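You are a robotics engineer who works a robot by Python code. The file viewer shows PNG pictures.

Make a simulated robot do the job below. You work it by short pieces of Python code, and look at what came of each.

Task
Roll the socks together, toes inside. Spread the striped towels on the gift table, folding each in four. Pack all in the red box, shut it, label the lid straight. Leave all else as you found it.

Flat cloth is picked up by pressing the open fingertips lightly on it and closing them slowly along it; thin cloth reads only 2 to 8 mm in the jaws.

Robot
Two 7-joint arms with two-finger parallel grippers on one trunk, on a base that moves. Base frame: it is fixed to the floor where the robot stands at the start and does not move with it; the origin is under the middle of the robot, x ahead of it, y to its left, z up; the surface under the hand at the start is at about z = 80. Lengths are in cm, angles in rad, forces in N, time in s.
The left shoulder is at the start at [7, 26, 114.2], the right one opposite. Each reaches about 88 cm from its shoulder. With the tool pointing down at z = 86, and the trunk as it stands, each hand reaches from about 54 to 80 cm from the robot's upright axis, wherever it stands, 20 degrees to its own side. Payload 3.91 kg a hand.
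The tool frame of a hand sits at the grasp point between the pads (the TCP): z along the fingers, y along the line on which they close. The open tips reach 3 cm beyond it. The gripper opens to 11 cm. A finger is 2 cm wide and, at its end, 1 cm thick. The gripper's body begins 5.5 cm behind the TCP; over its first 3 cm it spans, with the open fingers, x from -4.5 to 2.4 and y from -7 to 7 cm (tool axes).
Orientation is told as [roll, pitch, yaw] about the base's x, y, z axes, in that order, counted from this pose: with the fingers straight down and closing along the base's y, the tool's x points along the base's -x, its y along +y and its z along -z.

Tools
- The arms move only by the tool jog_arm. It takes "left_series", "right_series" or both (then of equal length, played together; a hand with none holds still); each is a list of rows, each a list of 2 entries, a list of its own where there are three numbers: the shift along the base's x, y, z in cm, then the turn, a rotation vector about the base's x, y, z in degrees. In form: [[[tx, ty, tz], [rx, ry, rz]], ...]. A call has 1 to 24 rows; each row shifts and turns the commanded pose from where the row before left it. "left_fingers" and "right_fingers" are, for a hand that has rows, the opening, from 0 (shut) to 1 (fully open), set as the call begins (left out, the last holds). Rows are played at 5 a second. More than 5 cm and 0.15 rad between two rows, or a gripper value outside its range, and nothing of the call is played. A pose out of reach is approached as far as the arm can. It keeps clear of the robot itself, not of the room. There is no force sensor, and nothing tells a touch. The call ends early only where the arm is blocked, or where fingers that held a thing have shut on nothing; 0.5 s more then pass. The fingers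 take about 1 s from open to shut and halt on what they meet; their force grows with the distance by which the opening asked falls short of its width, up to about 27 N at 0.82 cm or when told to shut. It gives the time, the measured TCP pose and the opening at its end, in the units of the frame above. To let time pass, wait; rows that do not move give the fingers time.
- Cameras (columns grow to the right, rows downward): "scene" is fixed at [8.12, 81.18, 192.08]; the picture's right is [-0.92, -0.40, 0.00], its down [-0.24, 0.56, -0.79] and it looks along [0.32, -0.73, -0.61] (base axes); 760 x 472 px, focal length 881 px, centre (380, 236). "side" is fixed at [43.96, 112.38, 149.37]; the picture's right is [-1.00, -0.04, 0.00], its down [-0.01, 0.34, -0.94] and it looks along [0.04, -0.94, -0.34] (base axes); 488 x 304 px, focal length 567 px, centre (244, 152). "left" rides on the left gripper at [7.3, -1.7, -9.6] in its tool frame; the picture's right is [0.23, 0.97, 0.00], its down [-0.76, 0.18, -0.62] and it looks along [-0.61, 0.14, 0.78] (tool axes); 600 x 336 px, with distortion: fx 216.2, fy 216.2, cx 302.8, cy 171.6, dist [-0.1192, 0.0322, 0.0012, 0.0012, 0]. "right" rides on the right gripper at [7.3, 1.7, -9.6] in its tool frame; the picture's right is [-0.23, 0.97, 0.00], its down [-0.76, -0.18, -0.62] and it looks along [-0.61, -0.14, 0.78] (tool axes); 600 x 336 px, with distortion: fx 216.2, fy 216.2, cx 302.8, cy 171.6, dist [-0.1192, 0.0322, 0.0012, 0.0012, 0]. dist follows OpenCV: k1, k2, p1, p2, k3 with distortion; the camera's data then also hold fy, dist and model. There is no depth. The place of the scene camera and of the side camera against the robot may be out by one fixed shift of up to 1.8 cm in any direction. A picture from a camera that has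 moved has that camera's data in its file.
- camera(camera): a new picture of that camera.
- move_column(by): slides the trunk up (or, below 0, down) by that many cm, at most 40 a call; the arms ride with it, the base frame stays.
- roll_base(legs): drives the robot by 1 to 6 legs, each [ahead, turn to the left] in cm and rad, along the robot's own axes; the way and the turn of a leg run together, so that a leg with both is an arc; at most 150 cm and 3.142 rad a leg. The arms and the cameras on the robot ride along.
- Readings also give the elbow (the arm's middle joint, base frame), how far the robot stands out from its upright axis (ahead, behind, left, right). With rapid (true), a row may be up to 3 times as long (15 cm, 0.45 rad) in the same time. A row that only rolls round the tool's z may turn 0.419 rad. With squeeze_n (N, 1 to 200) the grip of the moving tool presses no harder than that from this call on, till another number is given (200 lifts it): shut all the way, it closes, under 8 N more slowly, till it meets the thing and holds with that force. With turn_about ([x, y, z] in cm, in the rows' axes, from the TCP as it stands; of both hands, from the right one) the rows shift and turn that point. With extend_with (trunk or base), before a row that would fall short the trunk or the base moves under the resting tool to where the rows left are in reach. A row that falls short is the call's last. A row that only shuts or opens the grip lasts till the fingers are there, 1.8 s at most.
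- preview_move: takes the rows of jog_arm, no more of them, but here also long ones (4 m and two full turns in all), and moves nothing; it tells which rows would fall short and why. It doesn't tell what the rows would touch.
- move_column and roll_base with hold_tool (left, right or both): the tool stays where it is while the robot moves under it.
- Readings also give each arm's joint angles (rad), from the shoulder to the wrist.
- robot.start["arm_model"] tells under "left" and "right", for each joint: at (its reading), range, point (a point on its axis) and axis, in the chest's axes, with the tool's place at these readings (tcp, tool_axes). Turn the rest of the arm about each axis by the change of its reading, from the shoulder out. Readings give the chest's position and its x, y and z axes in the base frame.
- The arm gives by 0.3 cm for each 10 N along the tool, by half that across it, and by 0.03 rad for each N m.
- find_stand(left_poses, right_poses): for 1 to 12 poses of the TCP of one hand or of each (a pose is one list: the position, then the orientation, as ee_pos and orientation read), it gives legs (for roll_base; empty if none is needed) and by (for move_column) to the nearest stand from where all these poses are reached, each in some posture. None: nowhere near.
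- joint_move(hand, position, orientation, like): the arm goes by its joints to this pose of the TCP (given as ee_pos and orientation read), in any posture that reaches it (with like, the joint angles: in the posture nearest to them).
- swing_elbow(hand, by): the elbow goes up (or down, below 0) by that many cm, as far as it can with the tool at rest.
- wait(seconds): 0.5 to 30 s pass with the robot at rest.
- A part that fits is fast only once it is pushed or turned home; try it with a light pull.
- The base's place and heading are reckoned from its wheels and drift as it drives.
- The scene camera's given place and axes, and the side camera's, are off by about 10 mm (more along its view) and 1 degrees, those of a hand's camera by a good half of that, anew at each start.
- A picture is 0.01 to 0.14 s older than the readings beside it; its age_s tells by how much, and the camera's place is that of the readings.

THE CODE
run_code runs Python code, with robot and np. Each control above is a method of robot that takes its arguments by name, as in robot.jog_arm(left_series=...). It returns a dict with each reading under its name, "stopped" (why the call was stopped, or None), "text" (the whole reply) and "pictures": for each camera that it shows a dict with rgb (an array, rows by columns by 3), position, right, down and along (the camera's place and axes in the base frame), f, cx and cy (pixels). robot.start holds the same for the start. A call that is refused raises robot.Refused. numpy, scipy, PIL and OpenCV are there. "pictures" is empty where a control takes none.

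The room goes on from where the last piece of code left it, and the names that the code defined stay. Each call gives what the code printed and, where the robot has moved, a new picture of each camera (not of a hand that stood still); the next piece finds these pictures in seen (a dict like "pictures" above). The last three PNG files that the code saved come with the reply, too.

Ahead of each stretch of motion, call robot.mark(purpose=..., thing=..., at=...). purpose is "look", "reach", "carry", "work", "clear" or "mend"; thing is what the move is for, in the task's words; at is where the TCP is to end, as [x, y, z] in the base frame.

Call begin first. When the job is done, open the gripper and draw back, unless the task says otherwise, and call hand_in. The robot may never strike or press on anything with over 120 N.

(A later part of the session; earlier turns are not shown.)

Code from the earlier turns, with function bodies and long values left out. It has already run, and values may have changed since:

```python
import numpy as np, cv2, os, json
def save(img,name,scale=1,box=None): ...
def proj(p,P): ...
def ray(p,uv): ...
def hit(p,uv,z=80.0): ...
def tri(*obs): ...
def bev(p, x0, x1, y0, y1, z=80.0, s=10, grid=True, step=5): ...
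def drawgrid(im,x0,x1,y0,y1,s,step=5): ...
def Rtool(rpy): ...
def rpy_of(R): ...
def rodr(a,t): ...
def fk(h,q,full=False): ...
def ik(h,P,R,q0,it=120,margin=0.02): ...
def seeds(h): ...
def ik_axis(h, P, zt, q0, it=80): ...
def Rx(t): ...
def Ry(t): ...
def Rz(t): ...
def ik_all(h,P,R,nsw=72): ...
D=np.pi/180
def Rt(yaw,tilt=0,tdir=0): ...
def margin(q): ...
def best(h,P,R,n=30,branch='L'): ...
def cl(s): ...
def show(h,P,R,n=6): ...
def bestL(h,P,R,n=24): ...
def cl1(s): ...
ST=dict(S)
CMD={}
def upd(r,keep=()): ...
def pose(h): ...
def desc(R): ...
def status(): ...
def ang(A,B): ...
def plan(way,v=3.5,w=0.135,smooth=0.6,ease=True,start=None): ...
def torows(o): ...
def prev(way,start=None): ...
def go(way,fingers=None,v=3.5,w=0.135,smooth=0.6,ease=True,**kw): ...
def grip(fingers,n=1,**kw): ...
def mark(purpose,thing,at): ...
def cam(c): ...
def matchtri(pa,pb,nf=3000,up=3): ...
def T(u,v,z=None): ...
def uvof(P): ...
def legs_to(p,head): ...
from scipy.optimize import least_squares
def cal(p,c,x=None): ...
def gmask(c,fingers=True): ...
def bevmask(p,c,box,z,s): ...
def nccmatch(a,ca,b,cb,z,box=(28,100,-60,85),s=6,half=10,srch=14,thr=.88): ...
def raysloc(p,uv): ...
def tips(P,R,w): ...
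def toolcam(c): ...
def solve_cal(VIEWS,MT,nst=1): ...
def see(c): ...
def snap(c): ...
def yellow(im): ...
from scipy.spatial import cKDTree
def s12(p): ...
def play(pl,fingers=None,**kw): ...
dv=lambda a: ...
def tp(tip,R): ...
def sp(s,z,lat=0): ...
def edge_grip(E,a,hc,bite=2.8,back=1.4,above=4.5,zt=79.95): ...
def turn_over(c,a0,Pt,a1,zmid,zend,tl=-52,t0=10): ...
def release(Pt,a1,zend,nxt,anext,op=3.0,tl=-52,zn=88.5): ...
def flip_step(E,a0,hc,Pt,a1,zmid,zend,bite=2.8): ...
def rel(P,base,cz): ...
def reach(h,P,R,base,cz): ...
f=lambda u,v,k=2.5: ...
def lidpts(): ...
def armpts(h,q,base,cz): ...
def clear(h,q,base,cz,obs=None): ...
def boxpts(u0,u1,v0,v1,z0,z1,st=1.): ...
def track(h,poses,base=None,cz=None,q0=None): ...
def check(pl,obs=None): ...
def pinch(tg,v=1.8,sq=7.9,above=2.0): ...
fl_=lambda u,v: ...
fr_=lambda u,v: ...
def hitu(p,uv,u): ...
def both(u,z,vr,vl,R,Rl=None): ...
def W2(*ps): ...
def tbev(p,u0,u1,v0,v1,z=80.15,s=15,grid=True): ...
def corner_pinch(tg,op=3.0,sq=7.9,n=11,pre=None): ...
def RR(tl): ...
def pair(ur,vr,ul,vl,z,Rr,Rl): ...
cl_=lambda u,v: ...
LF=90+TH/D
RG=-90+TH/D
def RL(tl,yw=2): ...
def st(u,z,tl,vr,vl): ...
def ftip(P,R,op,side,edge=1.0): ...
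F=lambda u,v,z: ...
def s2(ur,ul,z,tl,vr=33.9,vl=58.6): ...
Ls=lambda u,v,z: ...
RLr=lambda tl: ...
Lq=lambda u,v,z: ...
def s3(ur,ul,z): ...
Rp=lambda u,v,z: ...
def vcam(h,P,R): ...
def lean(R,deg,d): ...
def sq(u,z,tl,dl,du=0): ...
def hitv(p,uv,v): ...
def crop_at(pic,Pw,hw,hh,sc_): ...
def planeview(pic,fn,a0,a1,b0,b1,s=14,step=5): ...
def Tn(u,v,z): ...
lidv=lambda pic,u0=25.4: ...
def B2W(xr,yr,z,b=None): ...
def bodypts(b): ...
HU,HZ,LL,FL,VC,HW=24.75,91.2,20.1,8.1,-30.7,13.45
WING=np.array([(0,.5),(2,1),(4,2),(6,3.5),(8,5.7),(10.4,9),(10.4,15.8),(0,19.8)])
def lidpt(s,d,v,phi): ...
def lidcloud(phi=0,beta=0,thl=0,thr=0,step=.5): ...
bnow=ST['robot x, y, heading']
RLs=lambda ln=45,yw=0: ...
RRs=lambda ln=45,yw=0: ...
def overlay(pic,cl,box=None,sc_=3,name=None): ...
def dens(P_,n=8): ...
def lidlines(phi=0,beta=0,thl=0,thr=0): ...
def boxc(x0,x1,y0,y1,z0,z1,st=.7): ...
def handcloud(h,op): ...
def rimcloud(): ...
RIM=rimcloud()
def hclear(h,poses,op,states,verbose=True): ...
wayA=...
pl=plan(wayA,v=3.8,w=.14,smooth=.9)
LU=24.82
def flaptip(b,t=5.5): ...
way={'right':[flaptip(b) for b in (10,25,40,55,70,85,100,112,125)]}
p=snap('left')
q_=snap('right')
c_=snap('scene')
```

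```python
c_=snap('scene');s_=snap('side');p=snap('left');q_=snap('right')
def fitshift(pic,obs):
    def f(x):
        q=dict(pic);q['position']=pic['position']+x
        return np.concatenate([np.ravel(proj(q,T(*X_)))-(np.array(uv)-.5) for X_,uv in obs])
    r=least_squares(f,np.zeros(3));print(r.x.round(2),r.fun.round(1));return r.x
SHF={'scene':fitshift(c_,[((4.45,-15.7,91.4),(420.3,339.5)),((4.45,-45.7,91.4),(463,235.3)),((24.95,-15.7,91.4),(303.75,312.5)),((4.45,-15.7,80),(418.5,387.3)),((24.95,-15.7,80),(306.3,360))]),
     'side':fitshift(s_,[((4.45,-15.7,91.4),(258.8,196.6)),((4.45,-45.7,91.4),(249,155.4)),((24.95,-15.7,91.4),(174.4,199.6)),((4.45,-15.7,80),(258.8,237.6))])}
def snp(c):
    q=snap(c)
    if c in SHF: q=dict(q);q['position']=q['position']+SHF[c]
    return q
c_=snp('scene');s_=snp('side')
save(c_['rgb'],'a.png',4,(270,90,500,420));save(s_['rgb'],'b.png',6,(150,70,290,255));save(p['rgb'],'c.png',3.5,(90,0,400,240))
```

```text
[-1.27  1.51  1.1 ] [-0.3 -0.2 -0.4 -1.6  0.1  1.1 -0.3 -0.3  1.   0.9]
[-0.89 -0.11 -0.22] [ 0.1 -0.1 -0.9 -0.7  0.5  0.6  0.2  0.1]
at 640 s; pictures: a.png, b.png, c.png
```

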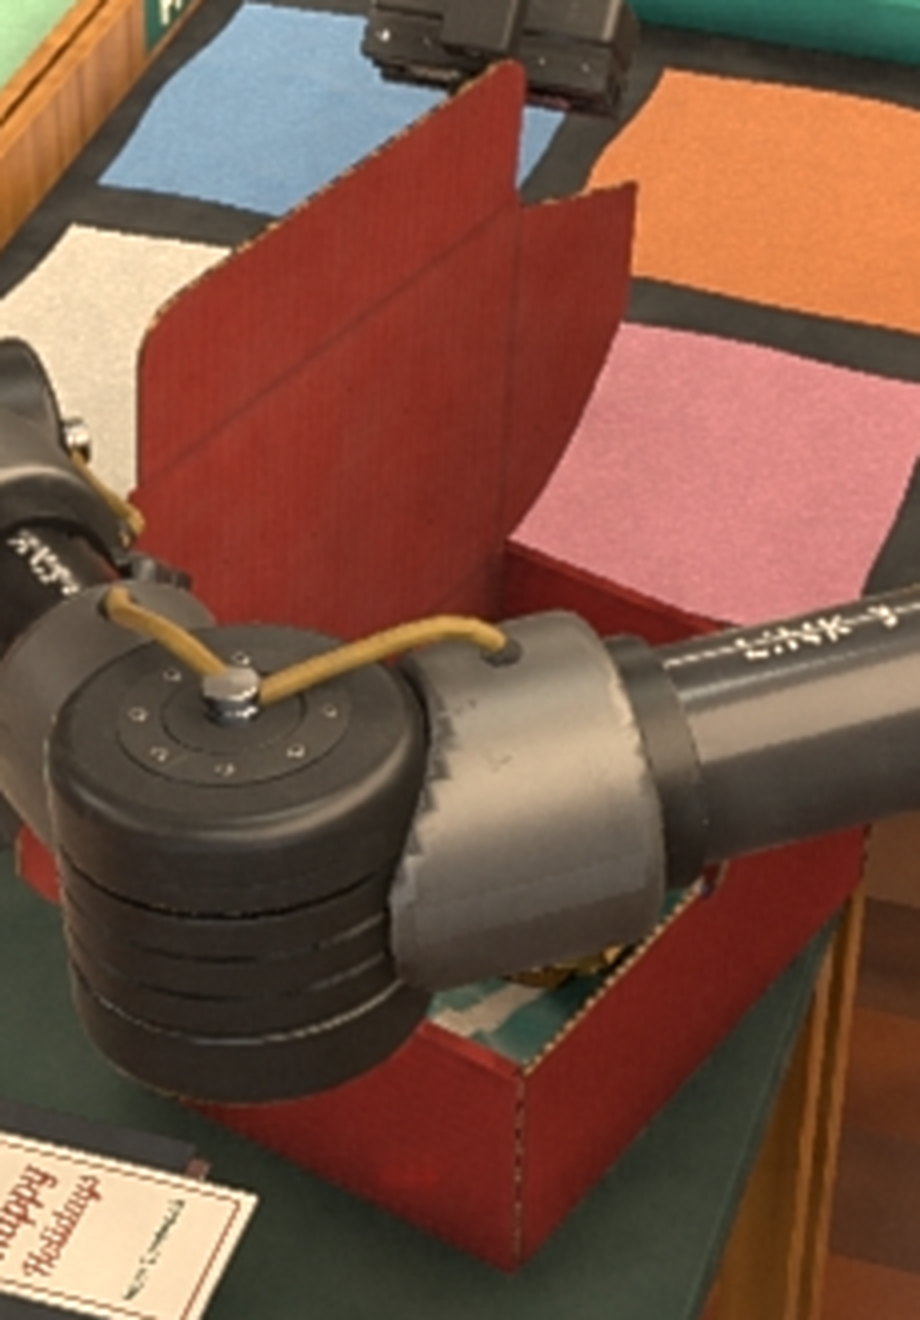

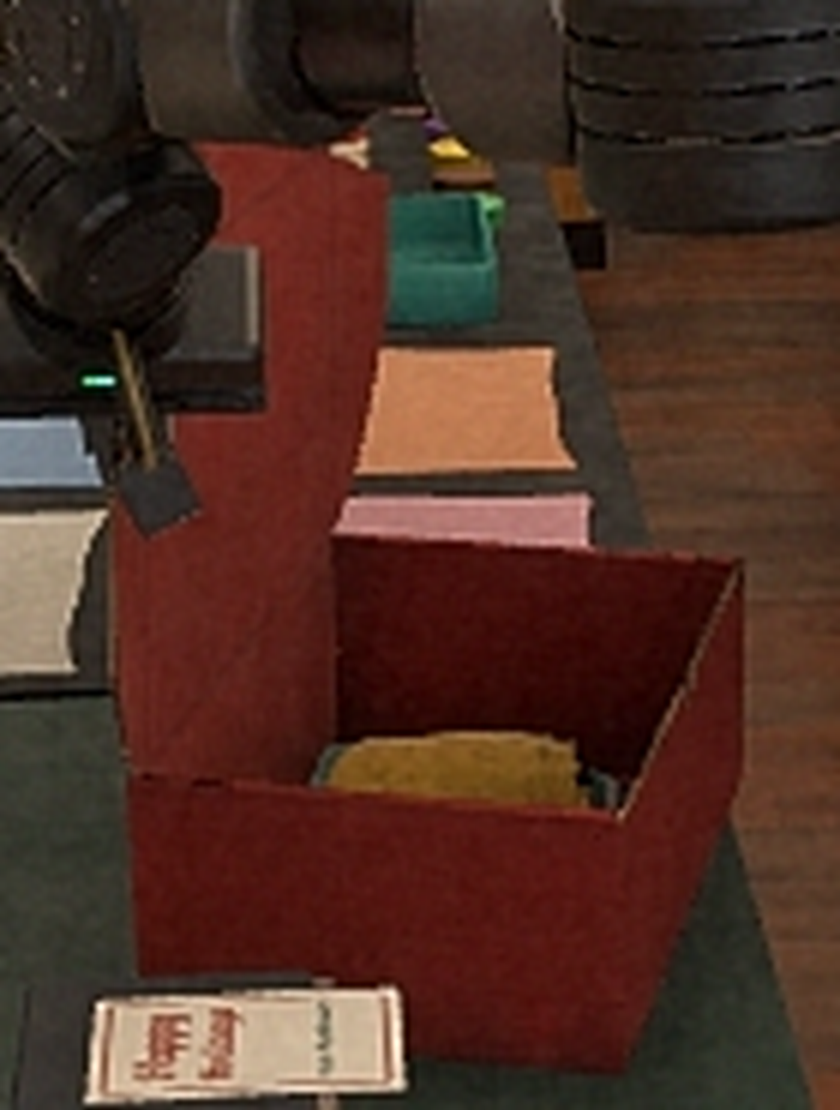

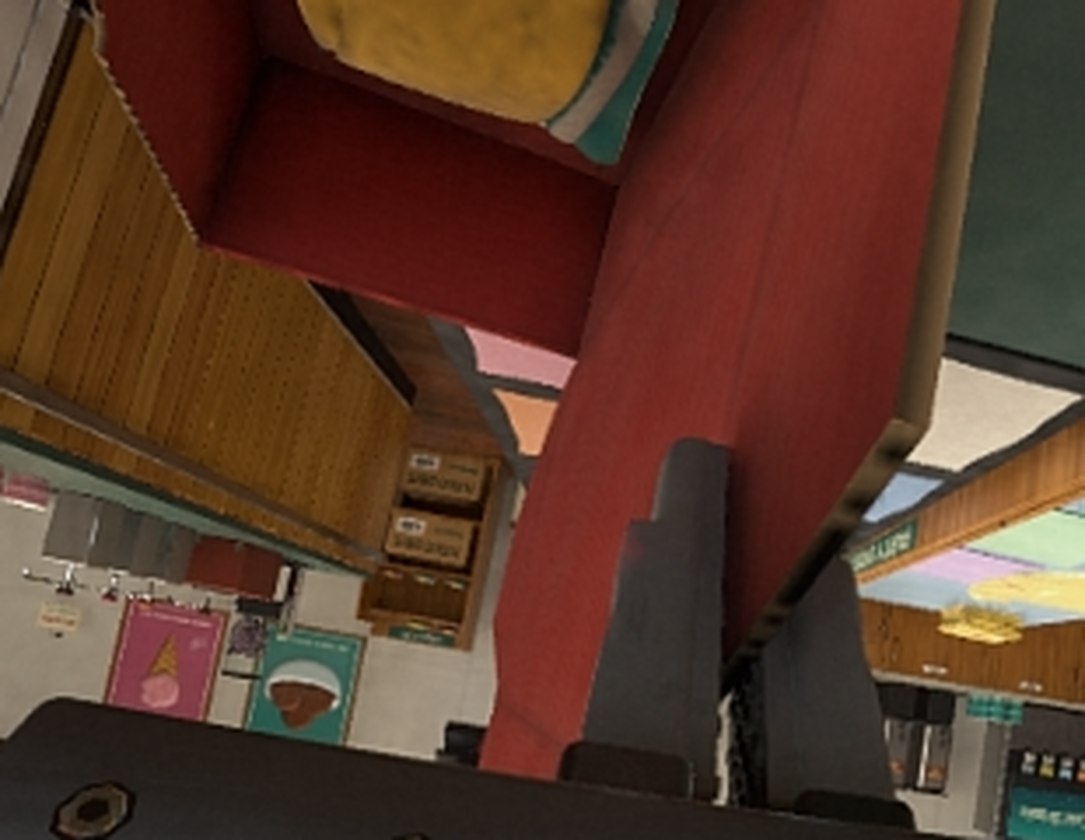

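```python
BX=np.array([0.,0.,0.])   # box shift du,dv and yaw (deg) about its centre
BC=np.array([14.7,VC])
def bx(P,b=None):
    "nominal box coords (u,v,z) -> base frame"
    b=BX if b is None else b;P=np.asarray(P,float);d=P[...,:2]-BC;c,s=np.cos(b[2]*D),np.sin(b[2]*D)
    return Tn(BC[0]+b[0]+c*d[...,0]-s*d[...,1],BC[1]+b[1]+s*d[...,0]+c*d[...,1],P[...,2])
def feat(nm,phi,beta,thl,thr):
    F={'FLt':(4.45,-15.7,91.4),'FLb':(4.45,-15.7,80),'FRt':(4.45,-45.7,91.4),'FRb':(4.45,-45.7,80),'RLt':(24.95,-15.7,91.4),'RLb':(24.95,-15.7,80),'RRt':(24.7,-45.3,91.4),'FRi':(4.6,-45.3,91.4),'FLi':(4.6,-16.1,91.4),'RLi':(24.7,-16.1,91.4)}
    if nm in F: return np.array(F[nm])
    if nm=='lidL': return lidpt(LL,0,VC+HW-.3,phi)
    if nm=='lidR': return lidpt(LL,0,VC-HW+.3,phi)
    if nm in('wL','wL2'): return lidpt(15.8 if nm=='wL' else 9,10.4*np.sin(thl*D),VC+HW+10.4*np.cos(thl*D),phi)
    if nm in('wR','wR2'): return lidpt(15.8 if nm=='wR' else 9,10.4*np.sin(thr*D),VC-HW-10.4*np.cos(thr*D),phi)
    if nm in('fL','fR'): t=FL-.4;return lidpt(LL+t*np.cos(beta*D),t*np.sin(beta*D),VC+(HW-.9)*(1 if nm=='fL' else -1),phi)
def fitbox(obs,x0,free=None):
    x0=np.array(x0,float);free=list(range(7)) if free is None else free
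    def f(y):
        x=x0.copy();x[free]=y;o=[]
        for pic,nm,uv in obs:
            X_=bx(feat(nm,*x[3:]),x[:3]);dist=np.linalg.norm(X_-pic['position']);o.append((np.ravel(proj(pic,X_))-np.array(uv))*dist/pic['f']*(.6 if dist>80 else 1))
        return np.r_[np.concatenate(o),(y-x0[free])*1e-3]
    r=least_squares(f,x0[free]);x=x0.copy();x[free]=r.x
    print('du dv yaw phi beta thl thr',x.round(1),'res',[(o[1],round(float(np.hypot(*e)),1)) for o,e in zip(obs,r.fun[:2*len(obs)].reshape(-1,2))]);return x
Z=lambda x,y,s,ox,oy:(ox+x/s-.5,oy+y/s-.5)
obs=[(c_,n,Z(x,y,4,270,90)) for n,x,y in [('FLt',521,1073),('FLb',512,1270),('wR',636,183),('lidR',518,200),('lidL',133,490),('RRt',507,540),('fR',515,62),('fL',150,325)]]
obs+=[(s_,n,Z(x,y,6,150,70)) for n,x,y in [('FLt',620,823),('FRt',742,561),('RLt',130,773),('RRt',335,535),('FLb',627,1070),('wR',387,176)]]
obs+=[(p,n,Z(x,y,3.5,90,0)) for n,x,y in [('FRi',200,240),('RRt',577,358),('wL',905,425)]]
XB=fitbox(obs,[0,0,-15,0,0,10,0])
def lidlines2(x):
    phi,beta,thl,thr=x[3:];L_=[lidpt([0,LL,LL,0,0],0,VC+HW*np.array([1,1,-1,-1,1]),phi)]
    t=np.array([0,FL,FL,0]);L_.append(lidpt(LL+t*np.cos(beta*D),t*np.sin(beta*D),VC+(HW-.5)*np.array([1,1,-1,-1]),phi))
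    for sg,th in((1,thl),(-1,thr)):L_.append(lidpt(WING[:,1],WING[:,0]*np.sin(th*D),VC+sg*(HW+WING[:,0]*np.cos(th*D)),phi))
    L_.append(np.array([(24.95,-15.7,80),(24.95,-15.7,91.4),(4.45,-15.7,91.4),(4.45,-15.7,80),(4.45,-15.7,91.4),(4.45,-45.7,91.4),(24.95,-45.7,91.4)]))
    return [dens(bx(a,x[:3])) for a in L_]
overlay(p,lidlines2(XB),None,2,'a.png');overlay(q_,lidlines2(XB),None,2,'b.png');print(ST['left_grip_width'],uvof(bx(feat('FRt',*XB[3:]),XB)))
```

```text
du dv yaw phi beta thl thr [ -2.9   3.2 -16.9   2.6   1.6  14.    1.1] res [('FLt', 0.2), ('FLb', 0.0), ('wR', 0.1), ('lidR', 0.3), ('lidL', 0.2), ('RRt', 0.1), ('fR', 0.0), ('fL', 0.1), ('FLt', 0.1), ('FRt', 0.3), ('RLt', 0.2), ('RRt', 0.3), ('FLb', 0.2), ('wR', 0.2), ('FRi', 0.6), ('RRt', 0.1), ('wL', 0.0)]
0.38 [ -2.34492996 -38.87401931  91.4       ]
at 640 s; pictures: a.png, b.png
```

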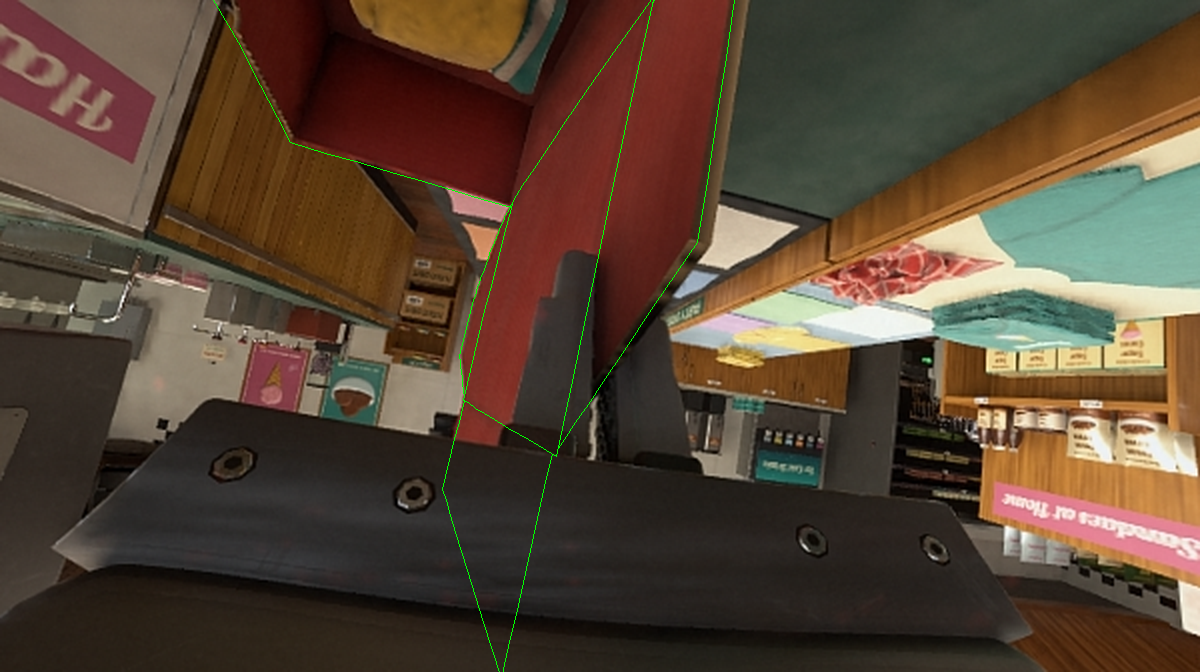

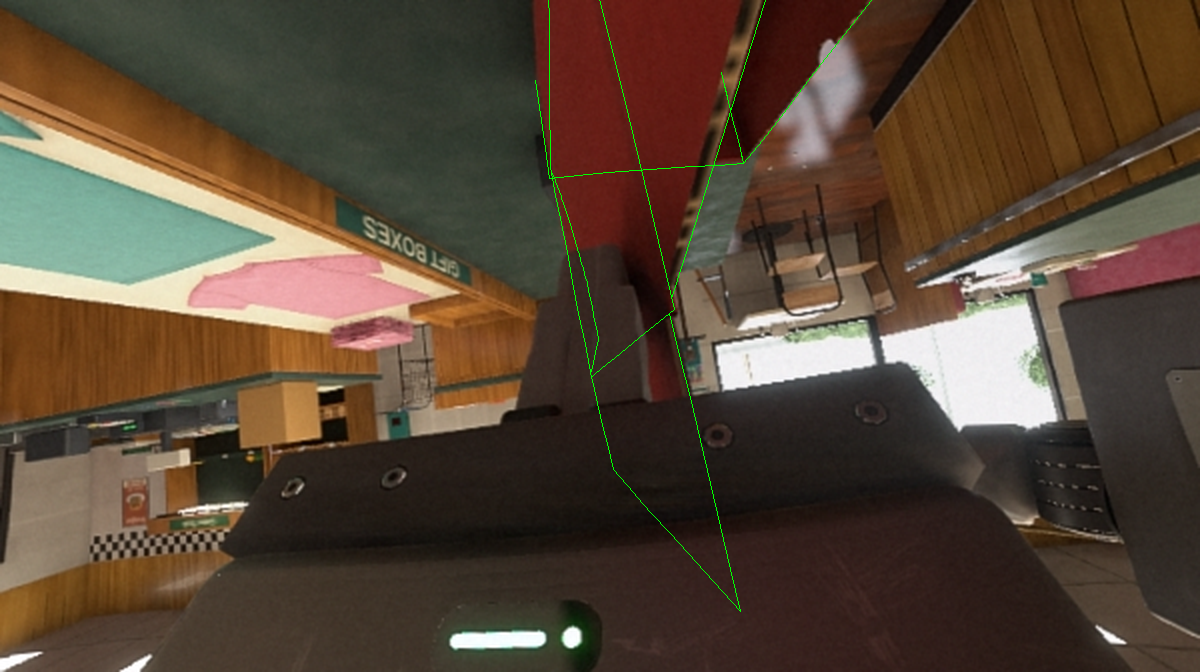

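```python
def frame(x):
    "unit vectors (base frame) of the lid: s (along), d (inside normal), w (to the left)"
    o=bx(lidpt(0,0,VC,x[3]),x[:3]);return o,bx(lidpt(1,0,VC,x[3]),x[:3])-o,bx(lidpt(0,1,VC,x[3]),x[:3])-o,bx(lidpt(0,0,VC+1,x[3]),x[:3])-o
def flappose(x,psi=50,t=3.2,e=4.8,back=0):
    o,s,d,w=frame(x);b=x[4]*D;f=np.cos(b)*s+np.sin(b)*d
    tip=o+LL*s+t*f-(HW-.5-e)*w;z=-(np.cos(psi*D)*f-np.sin(psi*D)*w);xx=-np.sin(psi*D)*f-np.cos(psi*D)*w
    R=np.c_[xx,np.cross(z,xx),z];return tp(tip-back*z,R)
def lidcloud2(x):
    o={}
    for k,v_ in lidcloud(*x[3:]).items(): o[k]=bx(uvof(v_),x[:3])
    w=np.vstack([boxc(4.4,4.7,-45.7,-15.7,82,91.4,.6),boxc(4.4,24.9,-16.6,-15.7,82,91.4,.6),boxc(4.4,24.9,-45.7,-44.85,82,91.4,.6)])
    o['box']=bx(w,x[:3]);o['disp']=Tn(*boxc(15,29.3,-7.2,4.8,84,88.4,.8).T);return o
def hclear2(h,poses,op,xs,lim=2.0):
    hc=handcloud(h,op);res={};last=None
    for i,(P,R) in enumerate(poses):
        x=np.array(xs[i] if np.ndim(xs)==2 else xs)
        if last is None or np.abs(x-last).max()>1e-6: trs={k:cKDTree(v) for k,v in lidcloud2(x).items()};last=x
        for a,pts in hc.items():
            W=pts@R.T+P
            for b,t in trs.items():
                g=t.query(W)[0].min()
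                if g<res.get((a,b),(99,))[0]:res[(a,b)]=(round(float(g),1),i)
    print(h,{k[0]+'/'+k[1]:v for k,v in res.items() if v[0]<lim})
def swung(x,dy,piv):
    "box state after turning by dy deg about the vertical through piv (u,v)"
    c=BC+x[:2];c2=np.array(piv)+Rz(dy*D)[:2,:2]@(c-piv);y=x.copy();y[:2]=c2-BC;y[2]+=dy;y[5]-=dy;return y
XS=swung(XB,-XB[2],np.array([24.75,-17.45]));XS[5]=max(XS[5],-3);print(XS.round(1))
print(desc(flappose(XS)[1]))
def wb(x,b): y=x.copy();y[4]=b;return y
for psi in (45,55):
    xs=[wb(XS,b) for b in range(0,131,10)];ps=[flappose(x,psi) for x in xs]
    hclear2('right',ps,.35,xs)
    o,_,_=track('right',ps);print(psi,[round(float(margin(q)),2) if ok else -1 for q,ok in o],o[-1][0].round(2),uvof(np.array(armpts('right',o[-1][0],bnow,130))).round(0).tolist())
```

```text
[ 0.6 -0.1  0.   2.6  1.6 -2.9  1.1]
(np.float64(97.9), np.float64(50.1), 93)
right {'f+/lid': (1.2, 13), 'f+/flap': (0.2, 13), 'f-/flap': (0.2, 13), 'body/flap': (1.7, 0), 'body/wr': (1.2, 13), 'cam/wr': (1.3, 13)}
45 [0.71, 0.62, 0.49, 0.38, 0.29, 0.23, 0.2, 0.19, 0.22, 0.27, 0.35, 0.46, 0.58, 0.6] [ 0.73  0.7  -1.59  1.79  0.86  0.34 -1.23] [[-25.0, -56.0, 130.0], [-4.0, -78.0, 107.0], [5.0, -59.0, 97.0], [11.0, -55.0, 99.0], [16.0, -47.0, 104.0]]
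right {'f+/lid': (1.1, 13), 'f+/flap': (0.2, 13), 'f-/flap': (0.2, 13), 'body/flap': (1.8, 0), 'body/wr': (0.2, 13), 'cam/wr': (0.3, 13)}
55 [0.75, 0.64, 0.53, 0.44, 0.37, 0.32, 0.29, 0.29, 0.31, 0.36, 0.42, 0.51, 0.61, 0.71] [ 0.87  0.76 -1.68  1.79  0.76  0.39 -1.16] [[-25.0, -56.0, 130.0], [-2.0, -80.0, 111.0], [7.0, -62.0, 99.0], [13.0, -57.0, 101.0], [17.0, -49.0, 105.0]]
at 640 s; pictures: none, as the robot has not moved
```

```python
Rf_=flappose(XB,45)[1]
tipf=uvof(flappose(XB,45)[0]+3*Rf_[:,2]);print(tipf,uvof(flappose(XB,45,back=9)[0]+3*Rf_[:,2]))
way={'right':[tp(T(20.3,-43,113),RRs(45,-5)),tp(T(19,-45.5,120.5),Rf_),flappose(XB,45,back=9.5),flappose(XB,45,back=6.5)]}
pl=plan(way,v=[2.5,3,2.5,2],smooth=.6)
hclear2('right',pl['right'][:5],0.5,XB);hclear2('right',pl['right'][5:],3.5,XB)
if 'every row' in prev(way):
    mark('mend','red box',flappose(XB,45)[0])
    play({'right':pl['right'][:5]},{'right':0});play({'right':pl['right'][4:]},{'right':3.5},squeeze_n=200)
    q_=snp('right');p=snp('left');overlay(q_,lidlines2(XB),None,2,'a.png');overlay(p,lidlines2(XB),None,2,'b.png');print(ST['left_grip_width'])
```

```text
[ 17.98565535 -37.88982617 114.47142517] [ 15.69783412 -43.84598139 120.81887262]
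right {'f+/lid': (0.1, 0), 'f+/flap': (0.4, 0), 'f+/wr': (0.8, 0), 'f-/lid': (1.5, 0), 'body/flap': (0.6, 0)}
right {'f+/flap': (1.5, 0), 'f-/flap': (1.8, 4)}
preview: every row is in reach
0.29
at 643 s; pictures: scene, right, side, a.png, b.png
```

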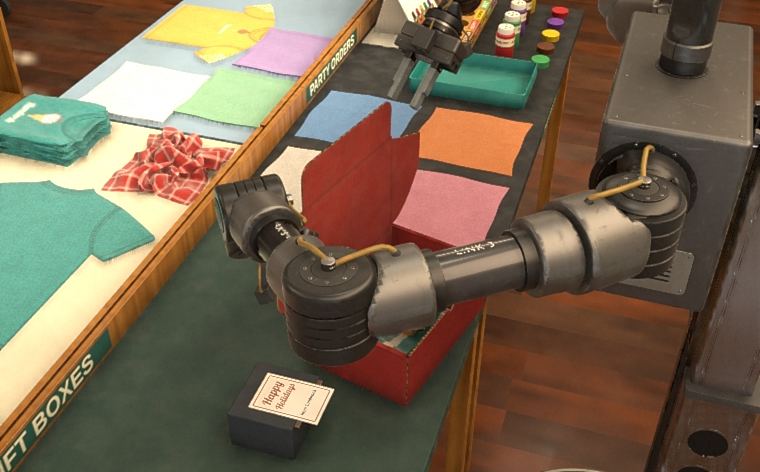

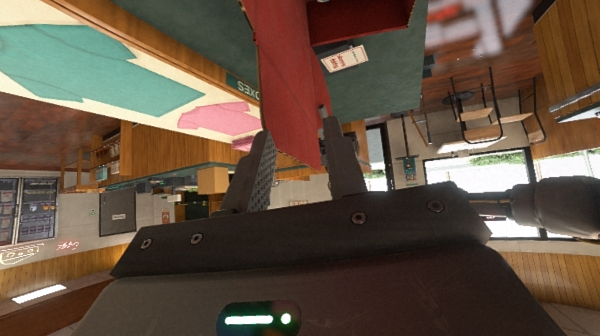

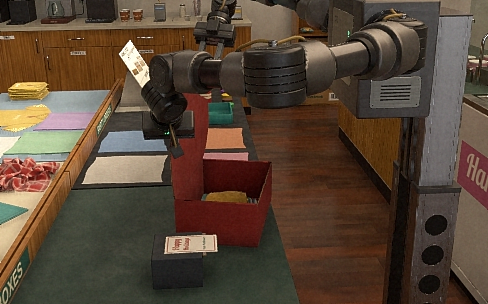

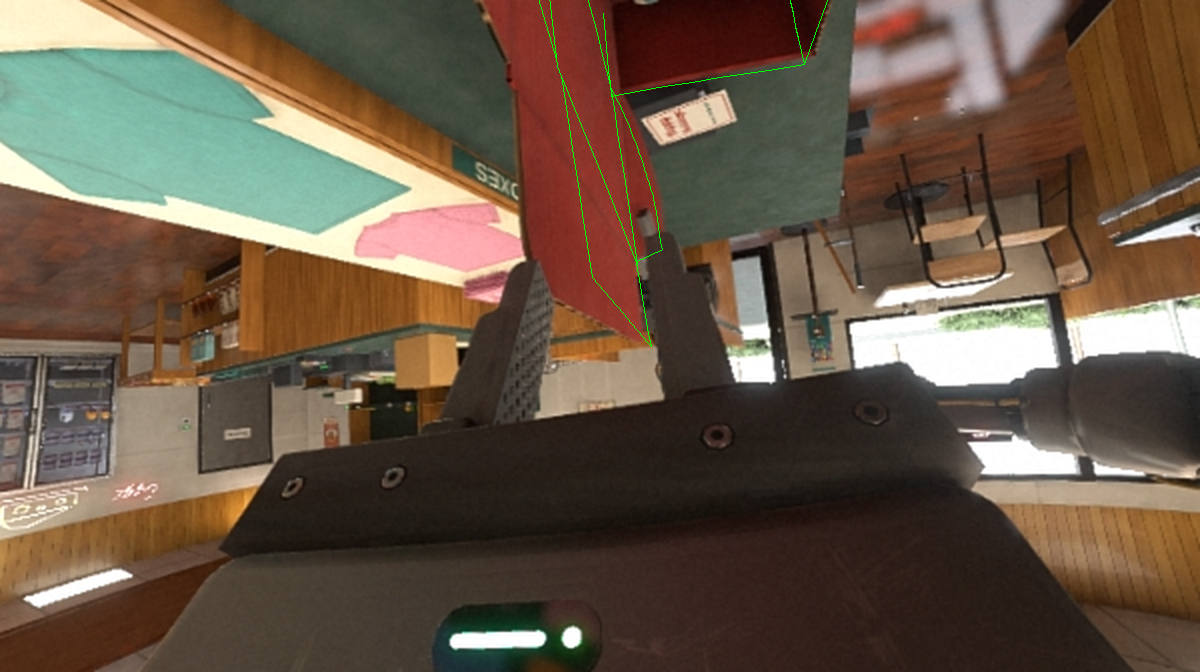

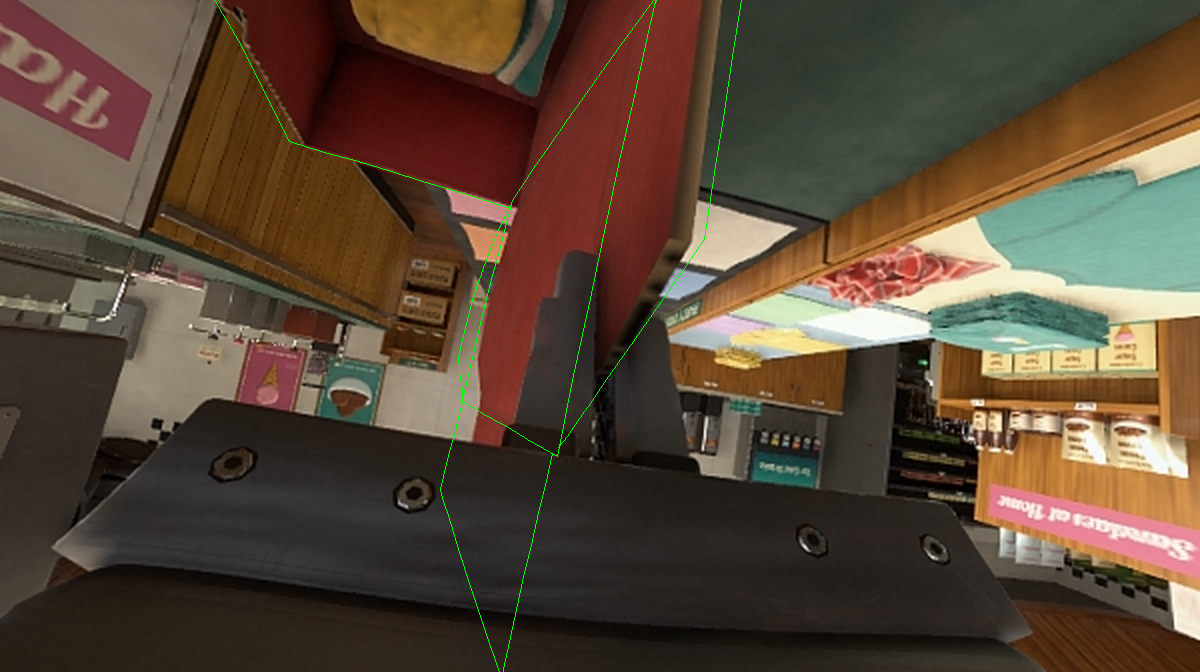

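```python
c_=snp('scene');s_=snp('side')
save(c_['rgb'],'a.png',4,(270,90,500,420));save(s_['rgb'],'b.png',6,(150,70,290,255));save(q_['rgb'],'c.png',5,(225,0,425,190))
```

```text
at 643 s; pictures: a.png, b.png, c.png
```

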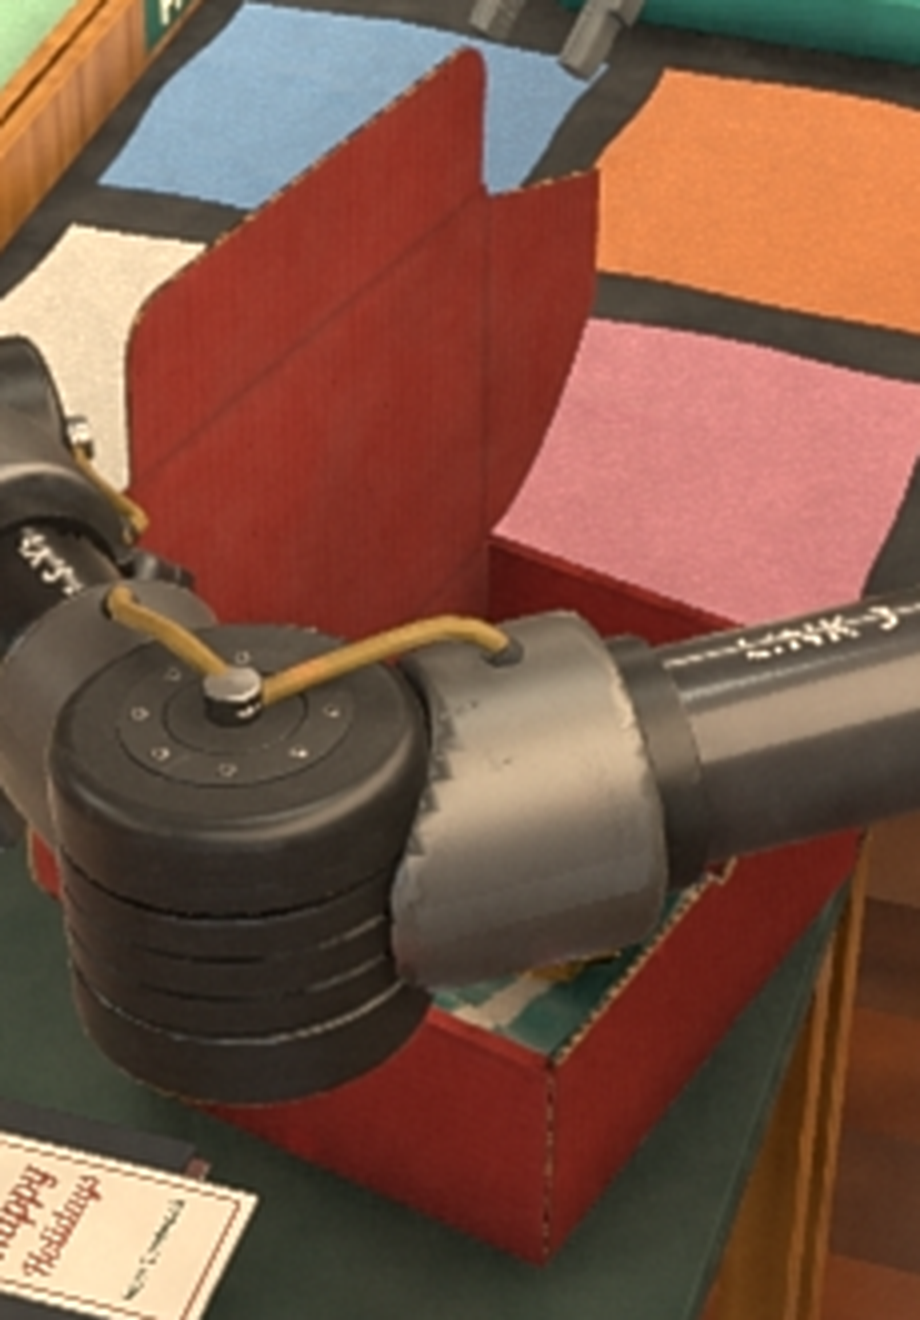

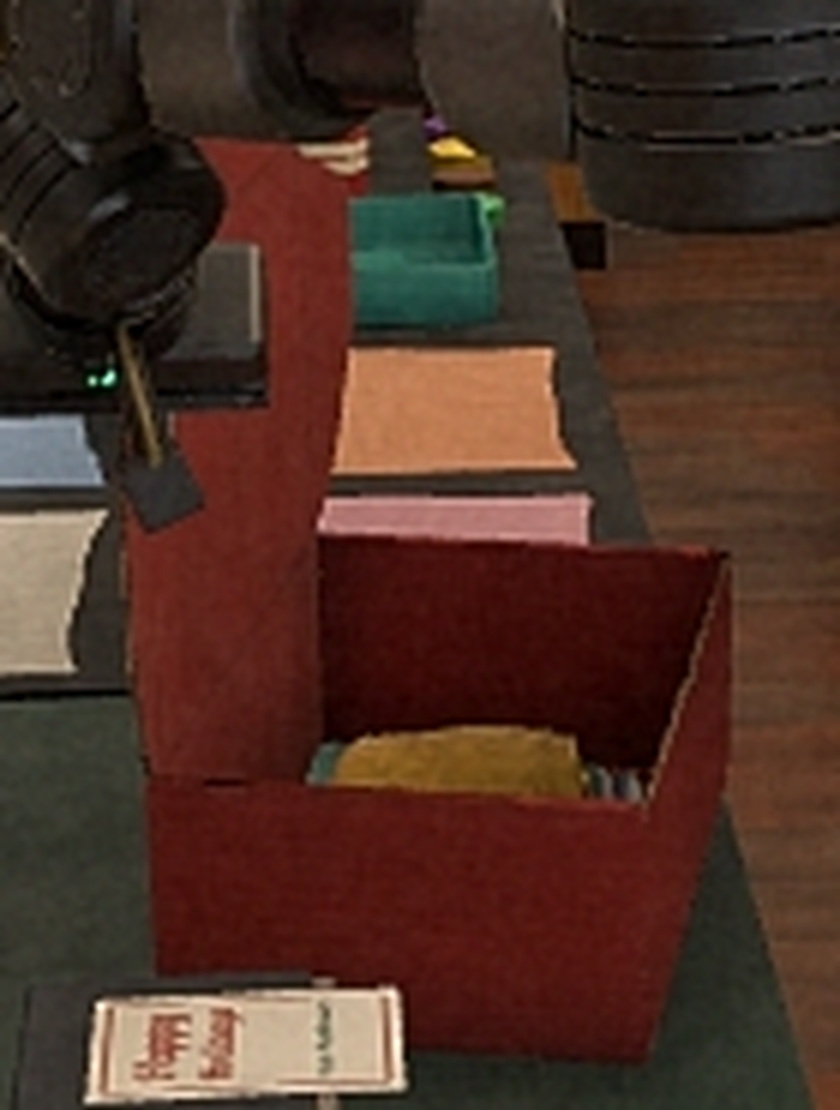

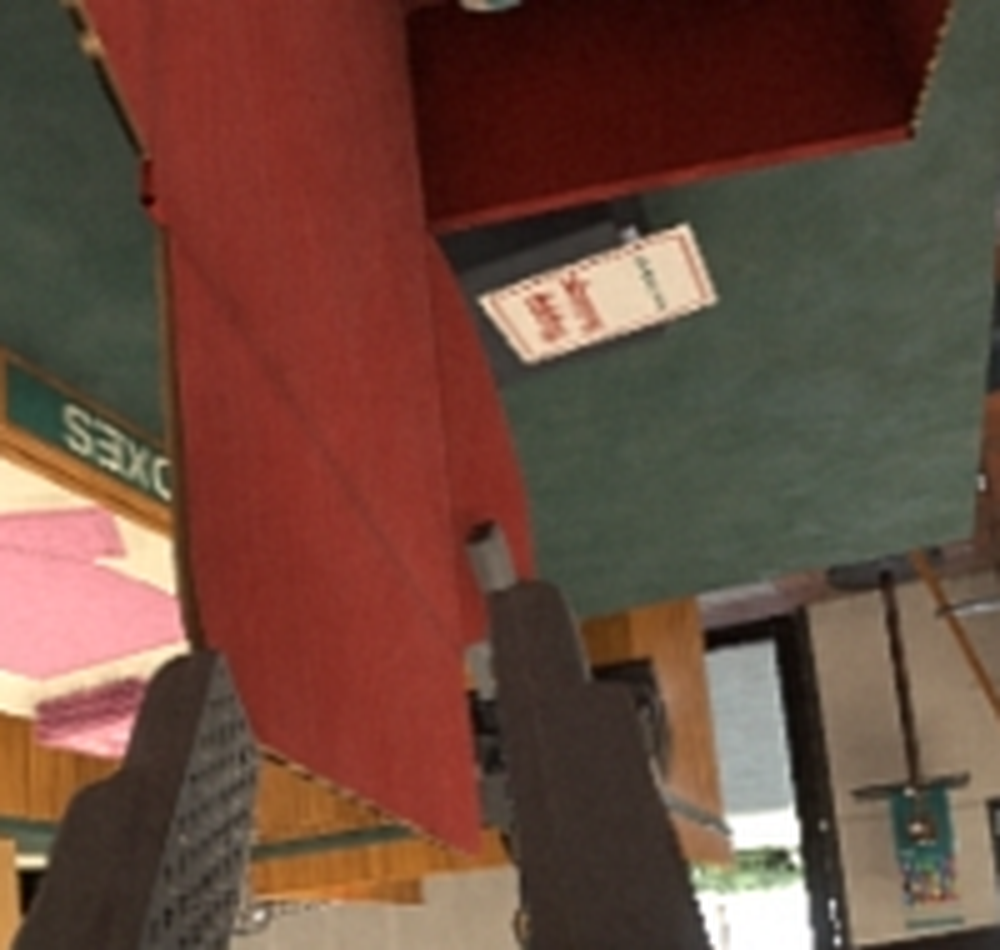

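```python
obs=[(c_,n,Z(x,y,4,270,90)) for n,x,y in [('FLt',550,1062),('FLb',545,1265),('wR',598,171),('lidR',486,190),('RRt',491,535),('fR',476,50),('fL',135,320)]]
obs+=[(s_,n,Z(x,y,6,150,70)) for n,x,y in [('FLt',645,808),('FRt',730,551),('RLt',146,775),('RRt',319,533),('FLb',648,1060),('wR',350,175)]]
obs+=[(p,n,Z(x,y,2,0,0)) for n,x,y in [('FRi',306,146),('RRt',531,204),('wL',680,246)]]
obs+=[(q_,n,Z(x,y,5,225,0)) for n,x,y in [('FLi',912,132),('lidR',155,215),('lidL',462,645),('fL',476,845)]]
XB=fitbox(obs,XB)
overlay(q_,lidlines2(XB),None,2,'b.png')
Pn,Rn=pose('right');print((Rn.T@(flappose(XB,45,back=6.5)[0]-Pn)).round(2))
```

```text
du dv yaw phi beta thl thr [ -2.8   2.7 -13.2   0.3  -0.   12.    3.5] res [('FLt', 0.2), ('FLb', 0.1), ('wR', 0.1), ('lidR', 0.4), ('RRt', 0.2), ('fR', 0.2), ('fL', 0.1), ('FLt', 0.0), ('FRt', 0.3), ('RLt', 0.2), ('RRt', 0.4), ('FLb', 0.1), ('wR', 0.2), ('FRi', 0.5), ('RRt', 1.3), ('wL', 0.1), ('FLi', 0.1), ('lidR', 0.2), ('lidL', 0.6), ('fL', 0.5)]
[-0.02 -2.63  0.23]
at 643 s; pictures: b.png
```

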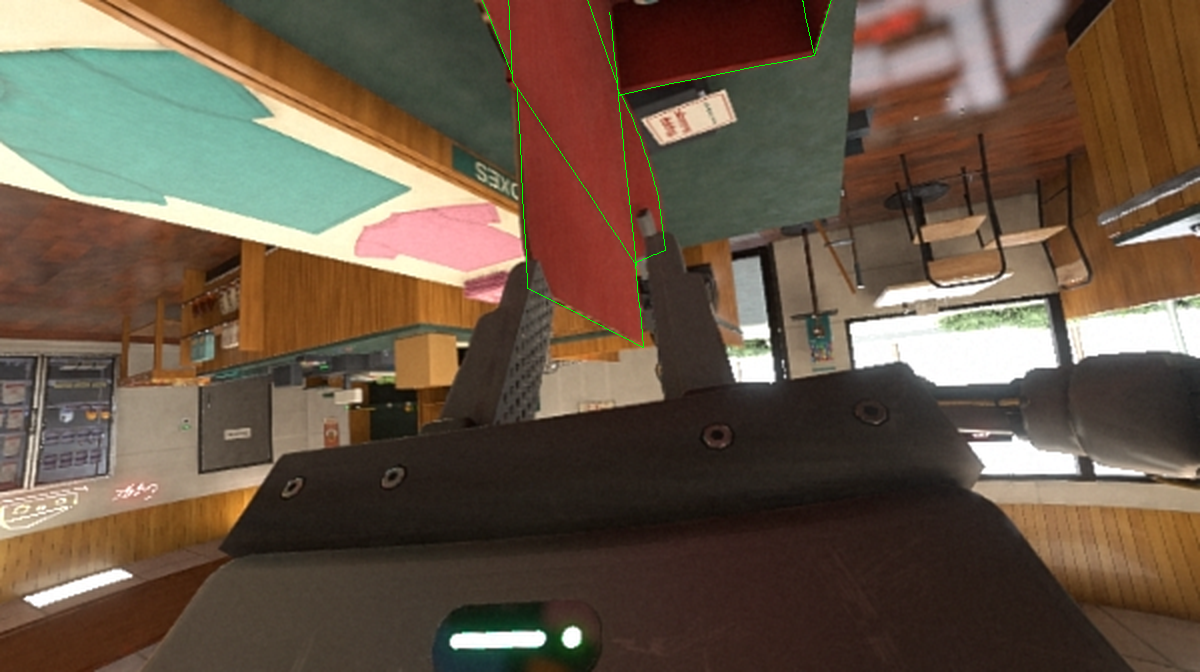

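```python
way={'right':[(Pn-1.3*Rn[:,2]-.5*Rn[:,1],Rn),flappose(XB,45,back=7.8),flappose(XB,45,back=5.5),flappose(XB,45)]}
go(way,fingers={'right':3.5},v=[1.5,1.5,2,2.2],smooth=.4)
grip({'right':0,'left':0},squeeze_n=200);print(ST['right_grip_width'],ST['left_grip_width'])
piv=uvof(bx(lidpt(14.5,0,VC+HW,XB[3]),XB[:3]))[:2];print(piv)
xs=[swung(XB,-XB[2]*k,piv) for k in (.33,.67,1)];XS=xs[-1];print(XS.round(1))
go({'right':[flappose(x,45) for x in xs]},v=1.3,smooth=.6)
print((pose('right')[0]-CMD['right'][0]).round(2),(pose('left')[0]-CMD['left'][0]).round(2),ST['right_grip_width'],ST['left_grip_width'])
q_=snp('right');p=snp('left');c_=snp('scene');overlay(q_,lidlines2(XS),None,2,'a.png');overlay(p,lidlines2(XS),None,2,'b.png');overlay(c_,lidlines2(XS),(260,60,500,420),3,'c.png');
```

```text
0.26 0.26
[ 24.65497286 -17.2268989 ]
[-0.   0.   0.   0.3 -0.  -1.2  3.5]
[ 0.02 -0.02 -0.01] [ 0.   -0.02 -0.03] 0.23 0.26
at 648 s; pictures: scene, right, side, a.png, b.png, c.png
```

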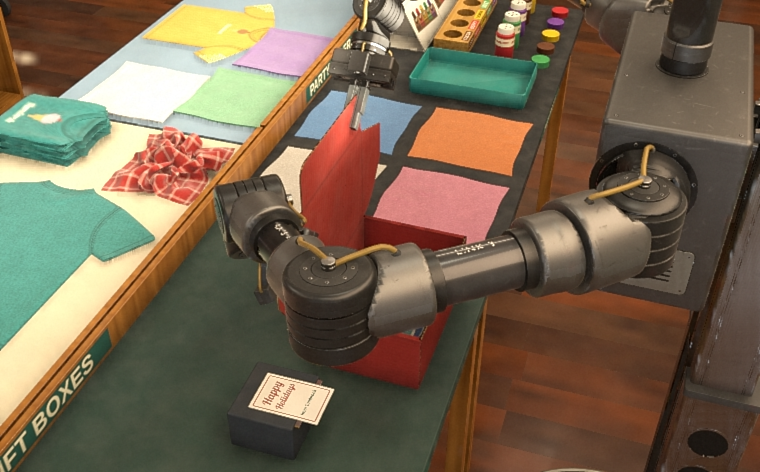

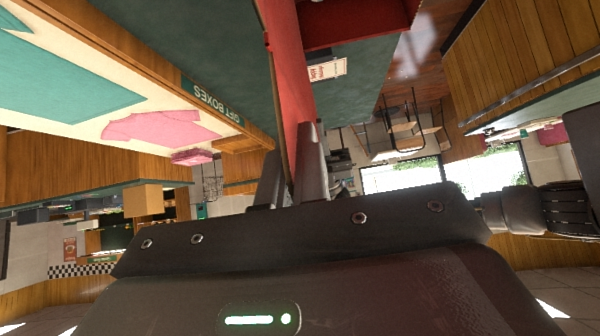

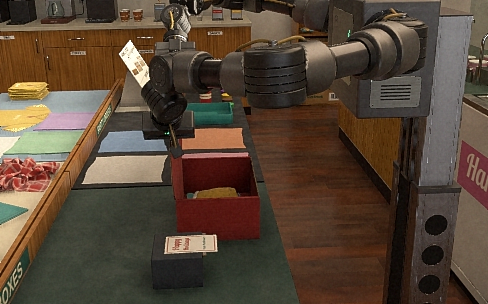

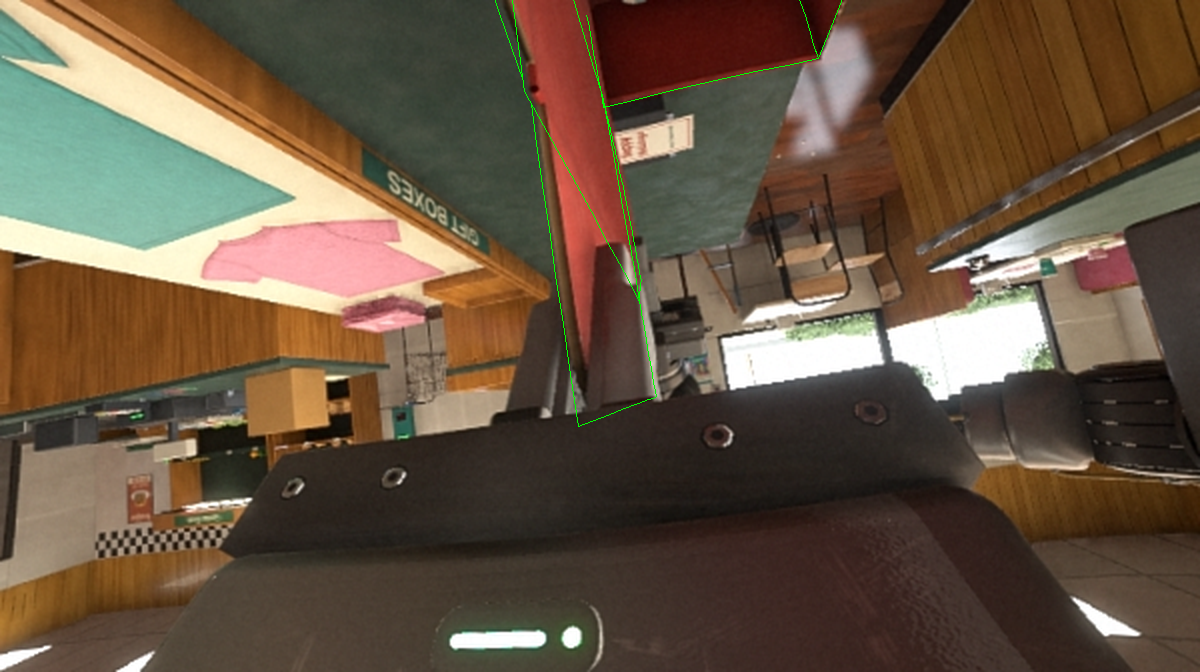

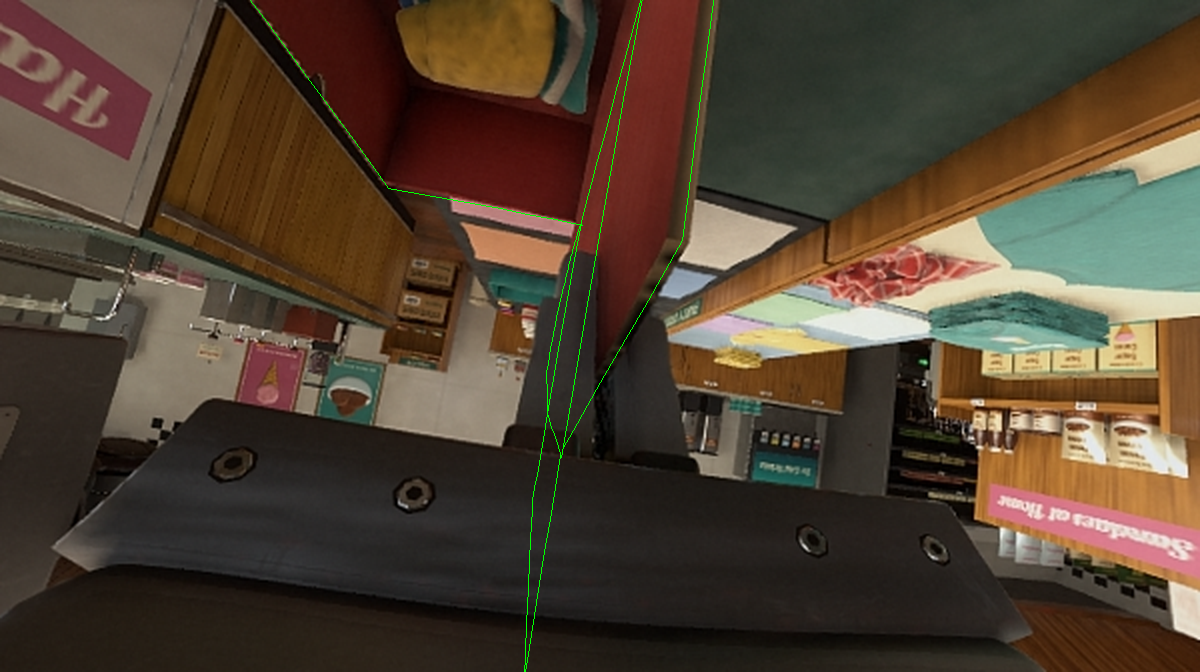

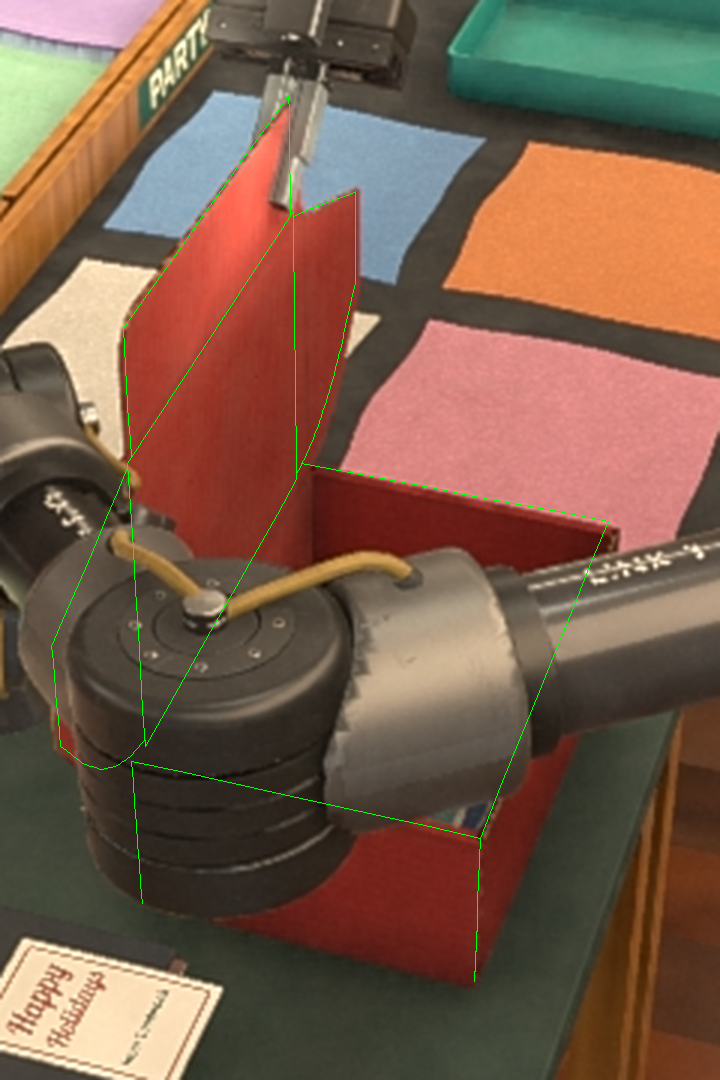

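```python
grip({'left':0},squeeze_n=7)
mark('work','tuck flap of the red box',flappose(wb(XS,125),45)[0])
way={'right':[flappose(wb(XS,b),45) for b in range(5,66,5)]}
if 'every row' in prev({'right':[flappose(wb(XS,b),45) for b in range(10,131,10)]}):
    go(way,fingers={'right':0},v=2,w=.11,smooth=.3,squeeze_n=200)
    print((pose('right')[0]-CMD['right'][0]).round(2),round(ang(pose('right')[1],CMD['right'][1]),3),(pose('left')[0]-CMD['left'][0]).round(2),ST['right_grip_width'],ST['left_grip_width'])
    X1=wb(XS,65);q_=snp('right');p=snp('left');c_=snp('scene');overlay(q_,lidlines2(X1),None,2,'a.png');overlay(p,lidlines2(X1),None,2,'b.png');overlay(c_,lidlines2(X1),(260,60,500,420),3,'c.png');
```

```text
preview: every row is in reach
[-0.04 -0.07  0.07] 0.009 [-0.03 -0.06 -0.04] 0.23 0.32
at 651 s; pictures: scene, right, side, a.png, b.png, c.png
```

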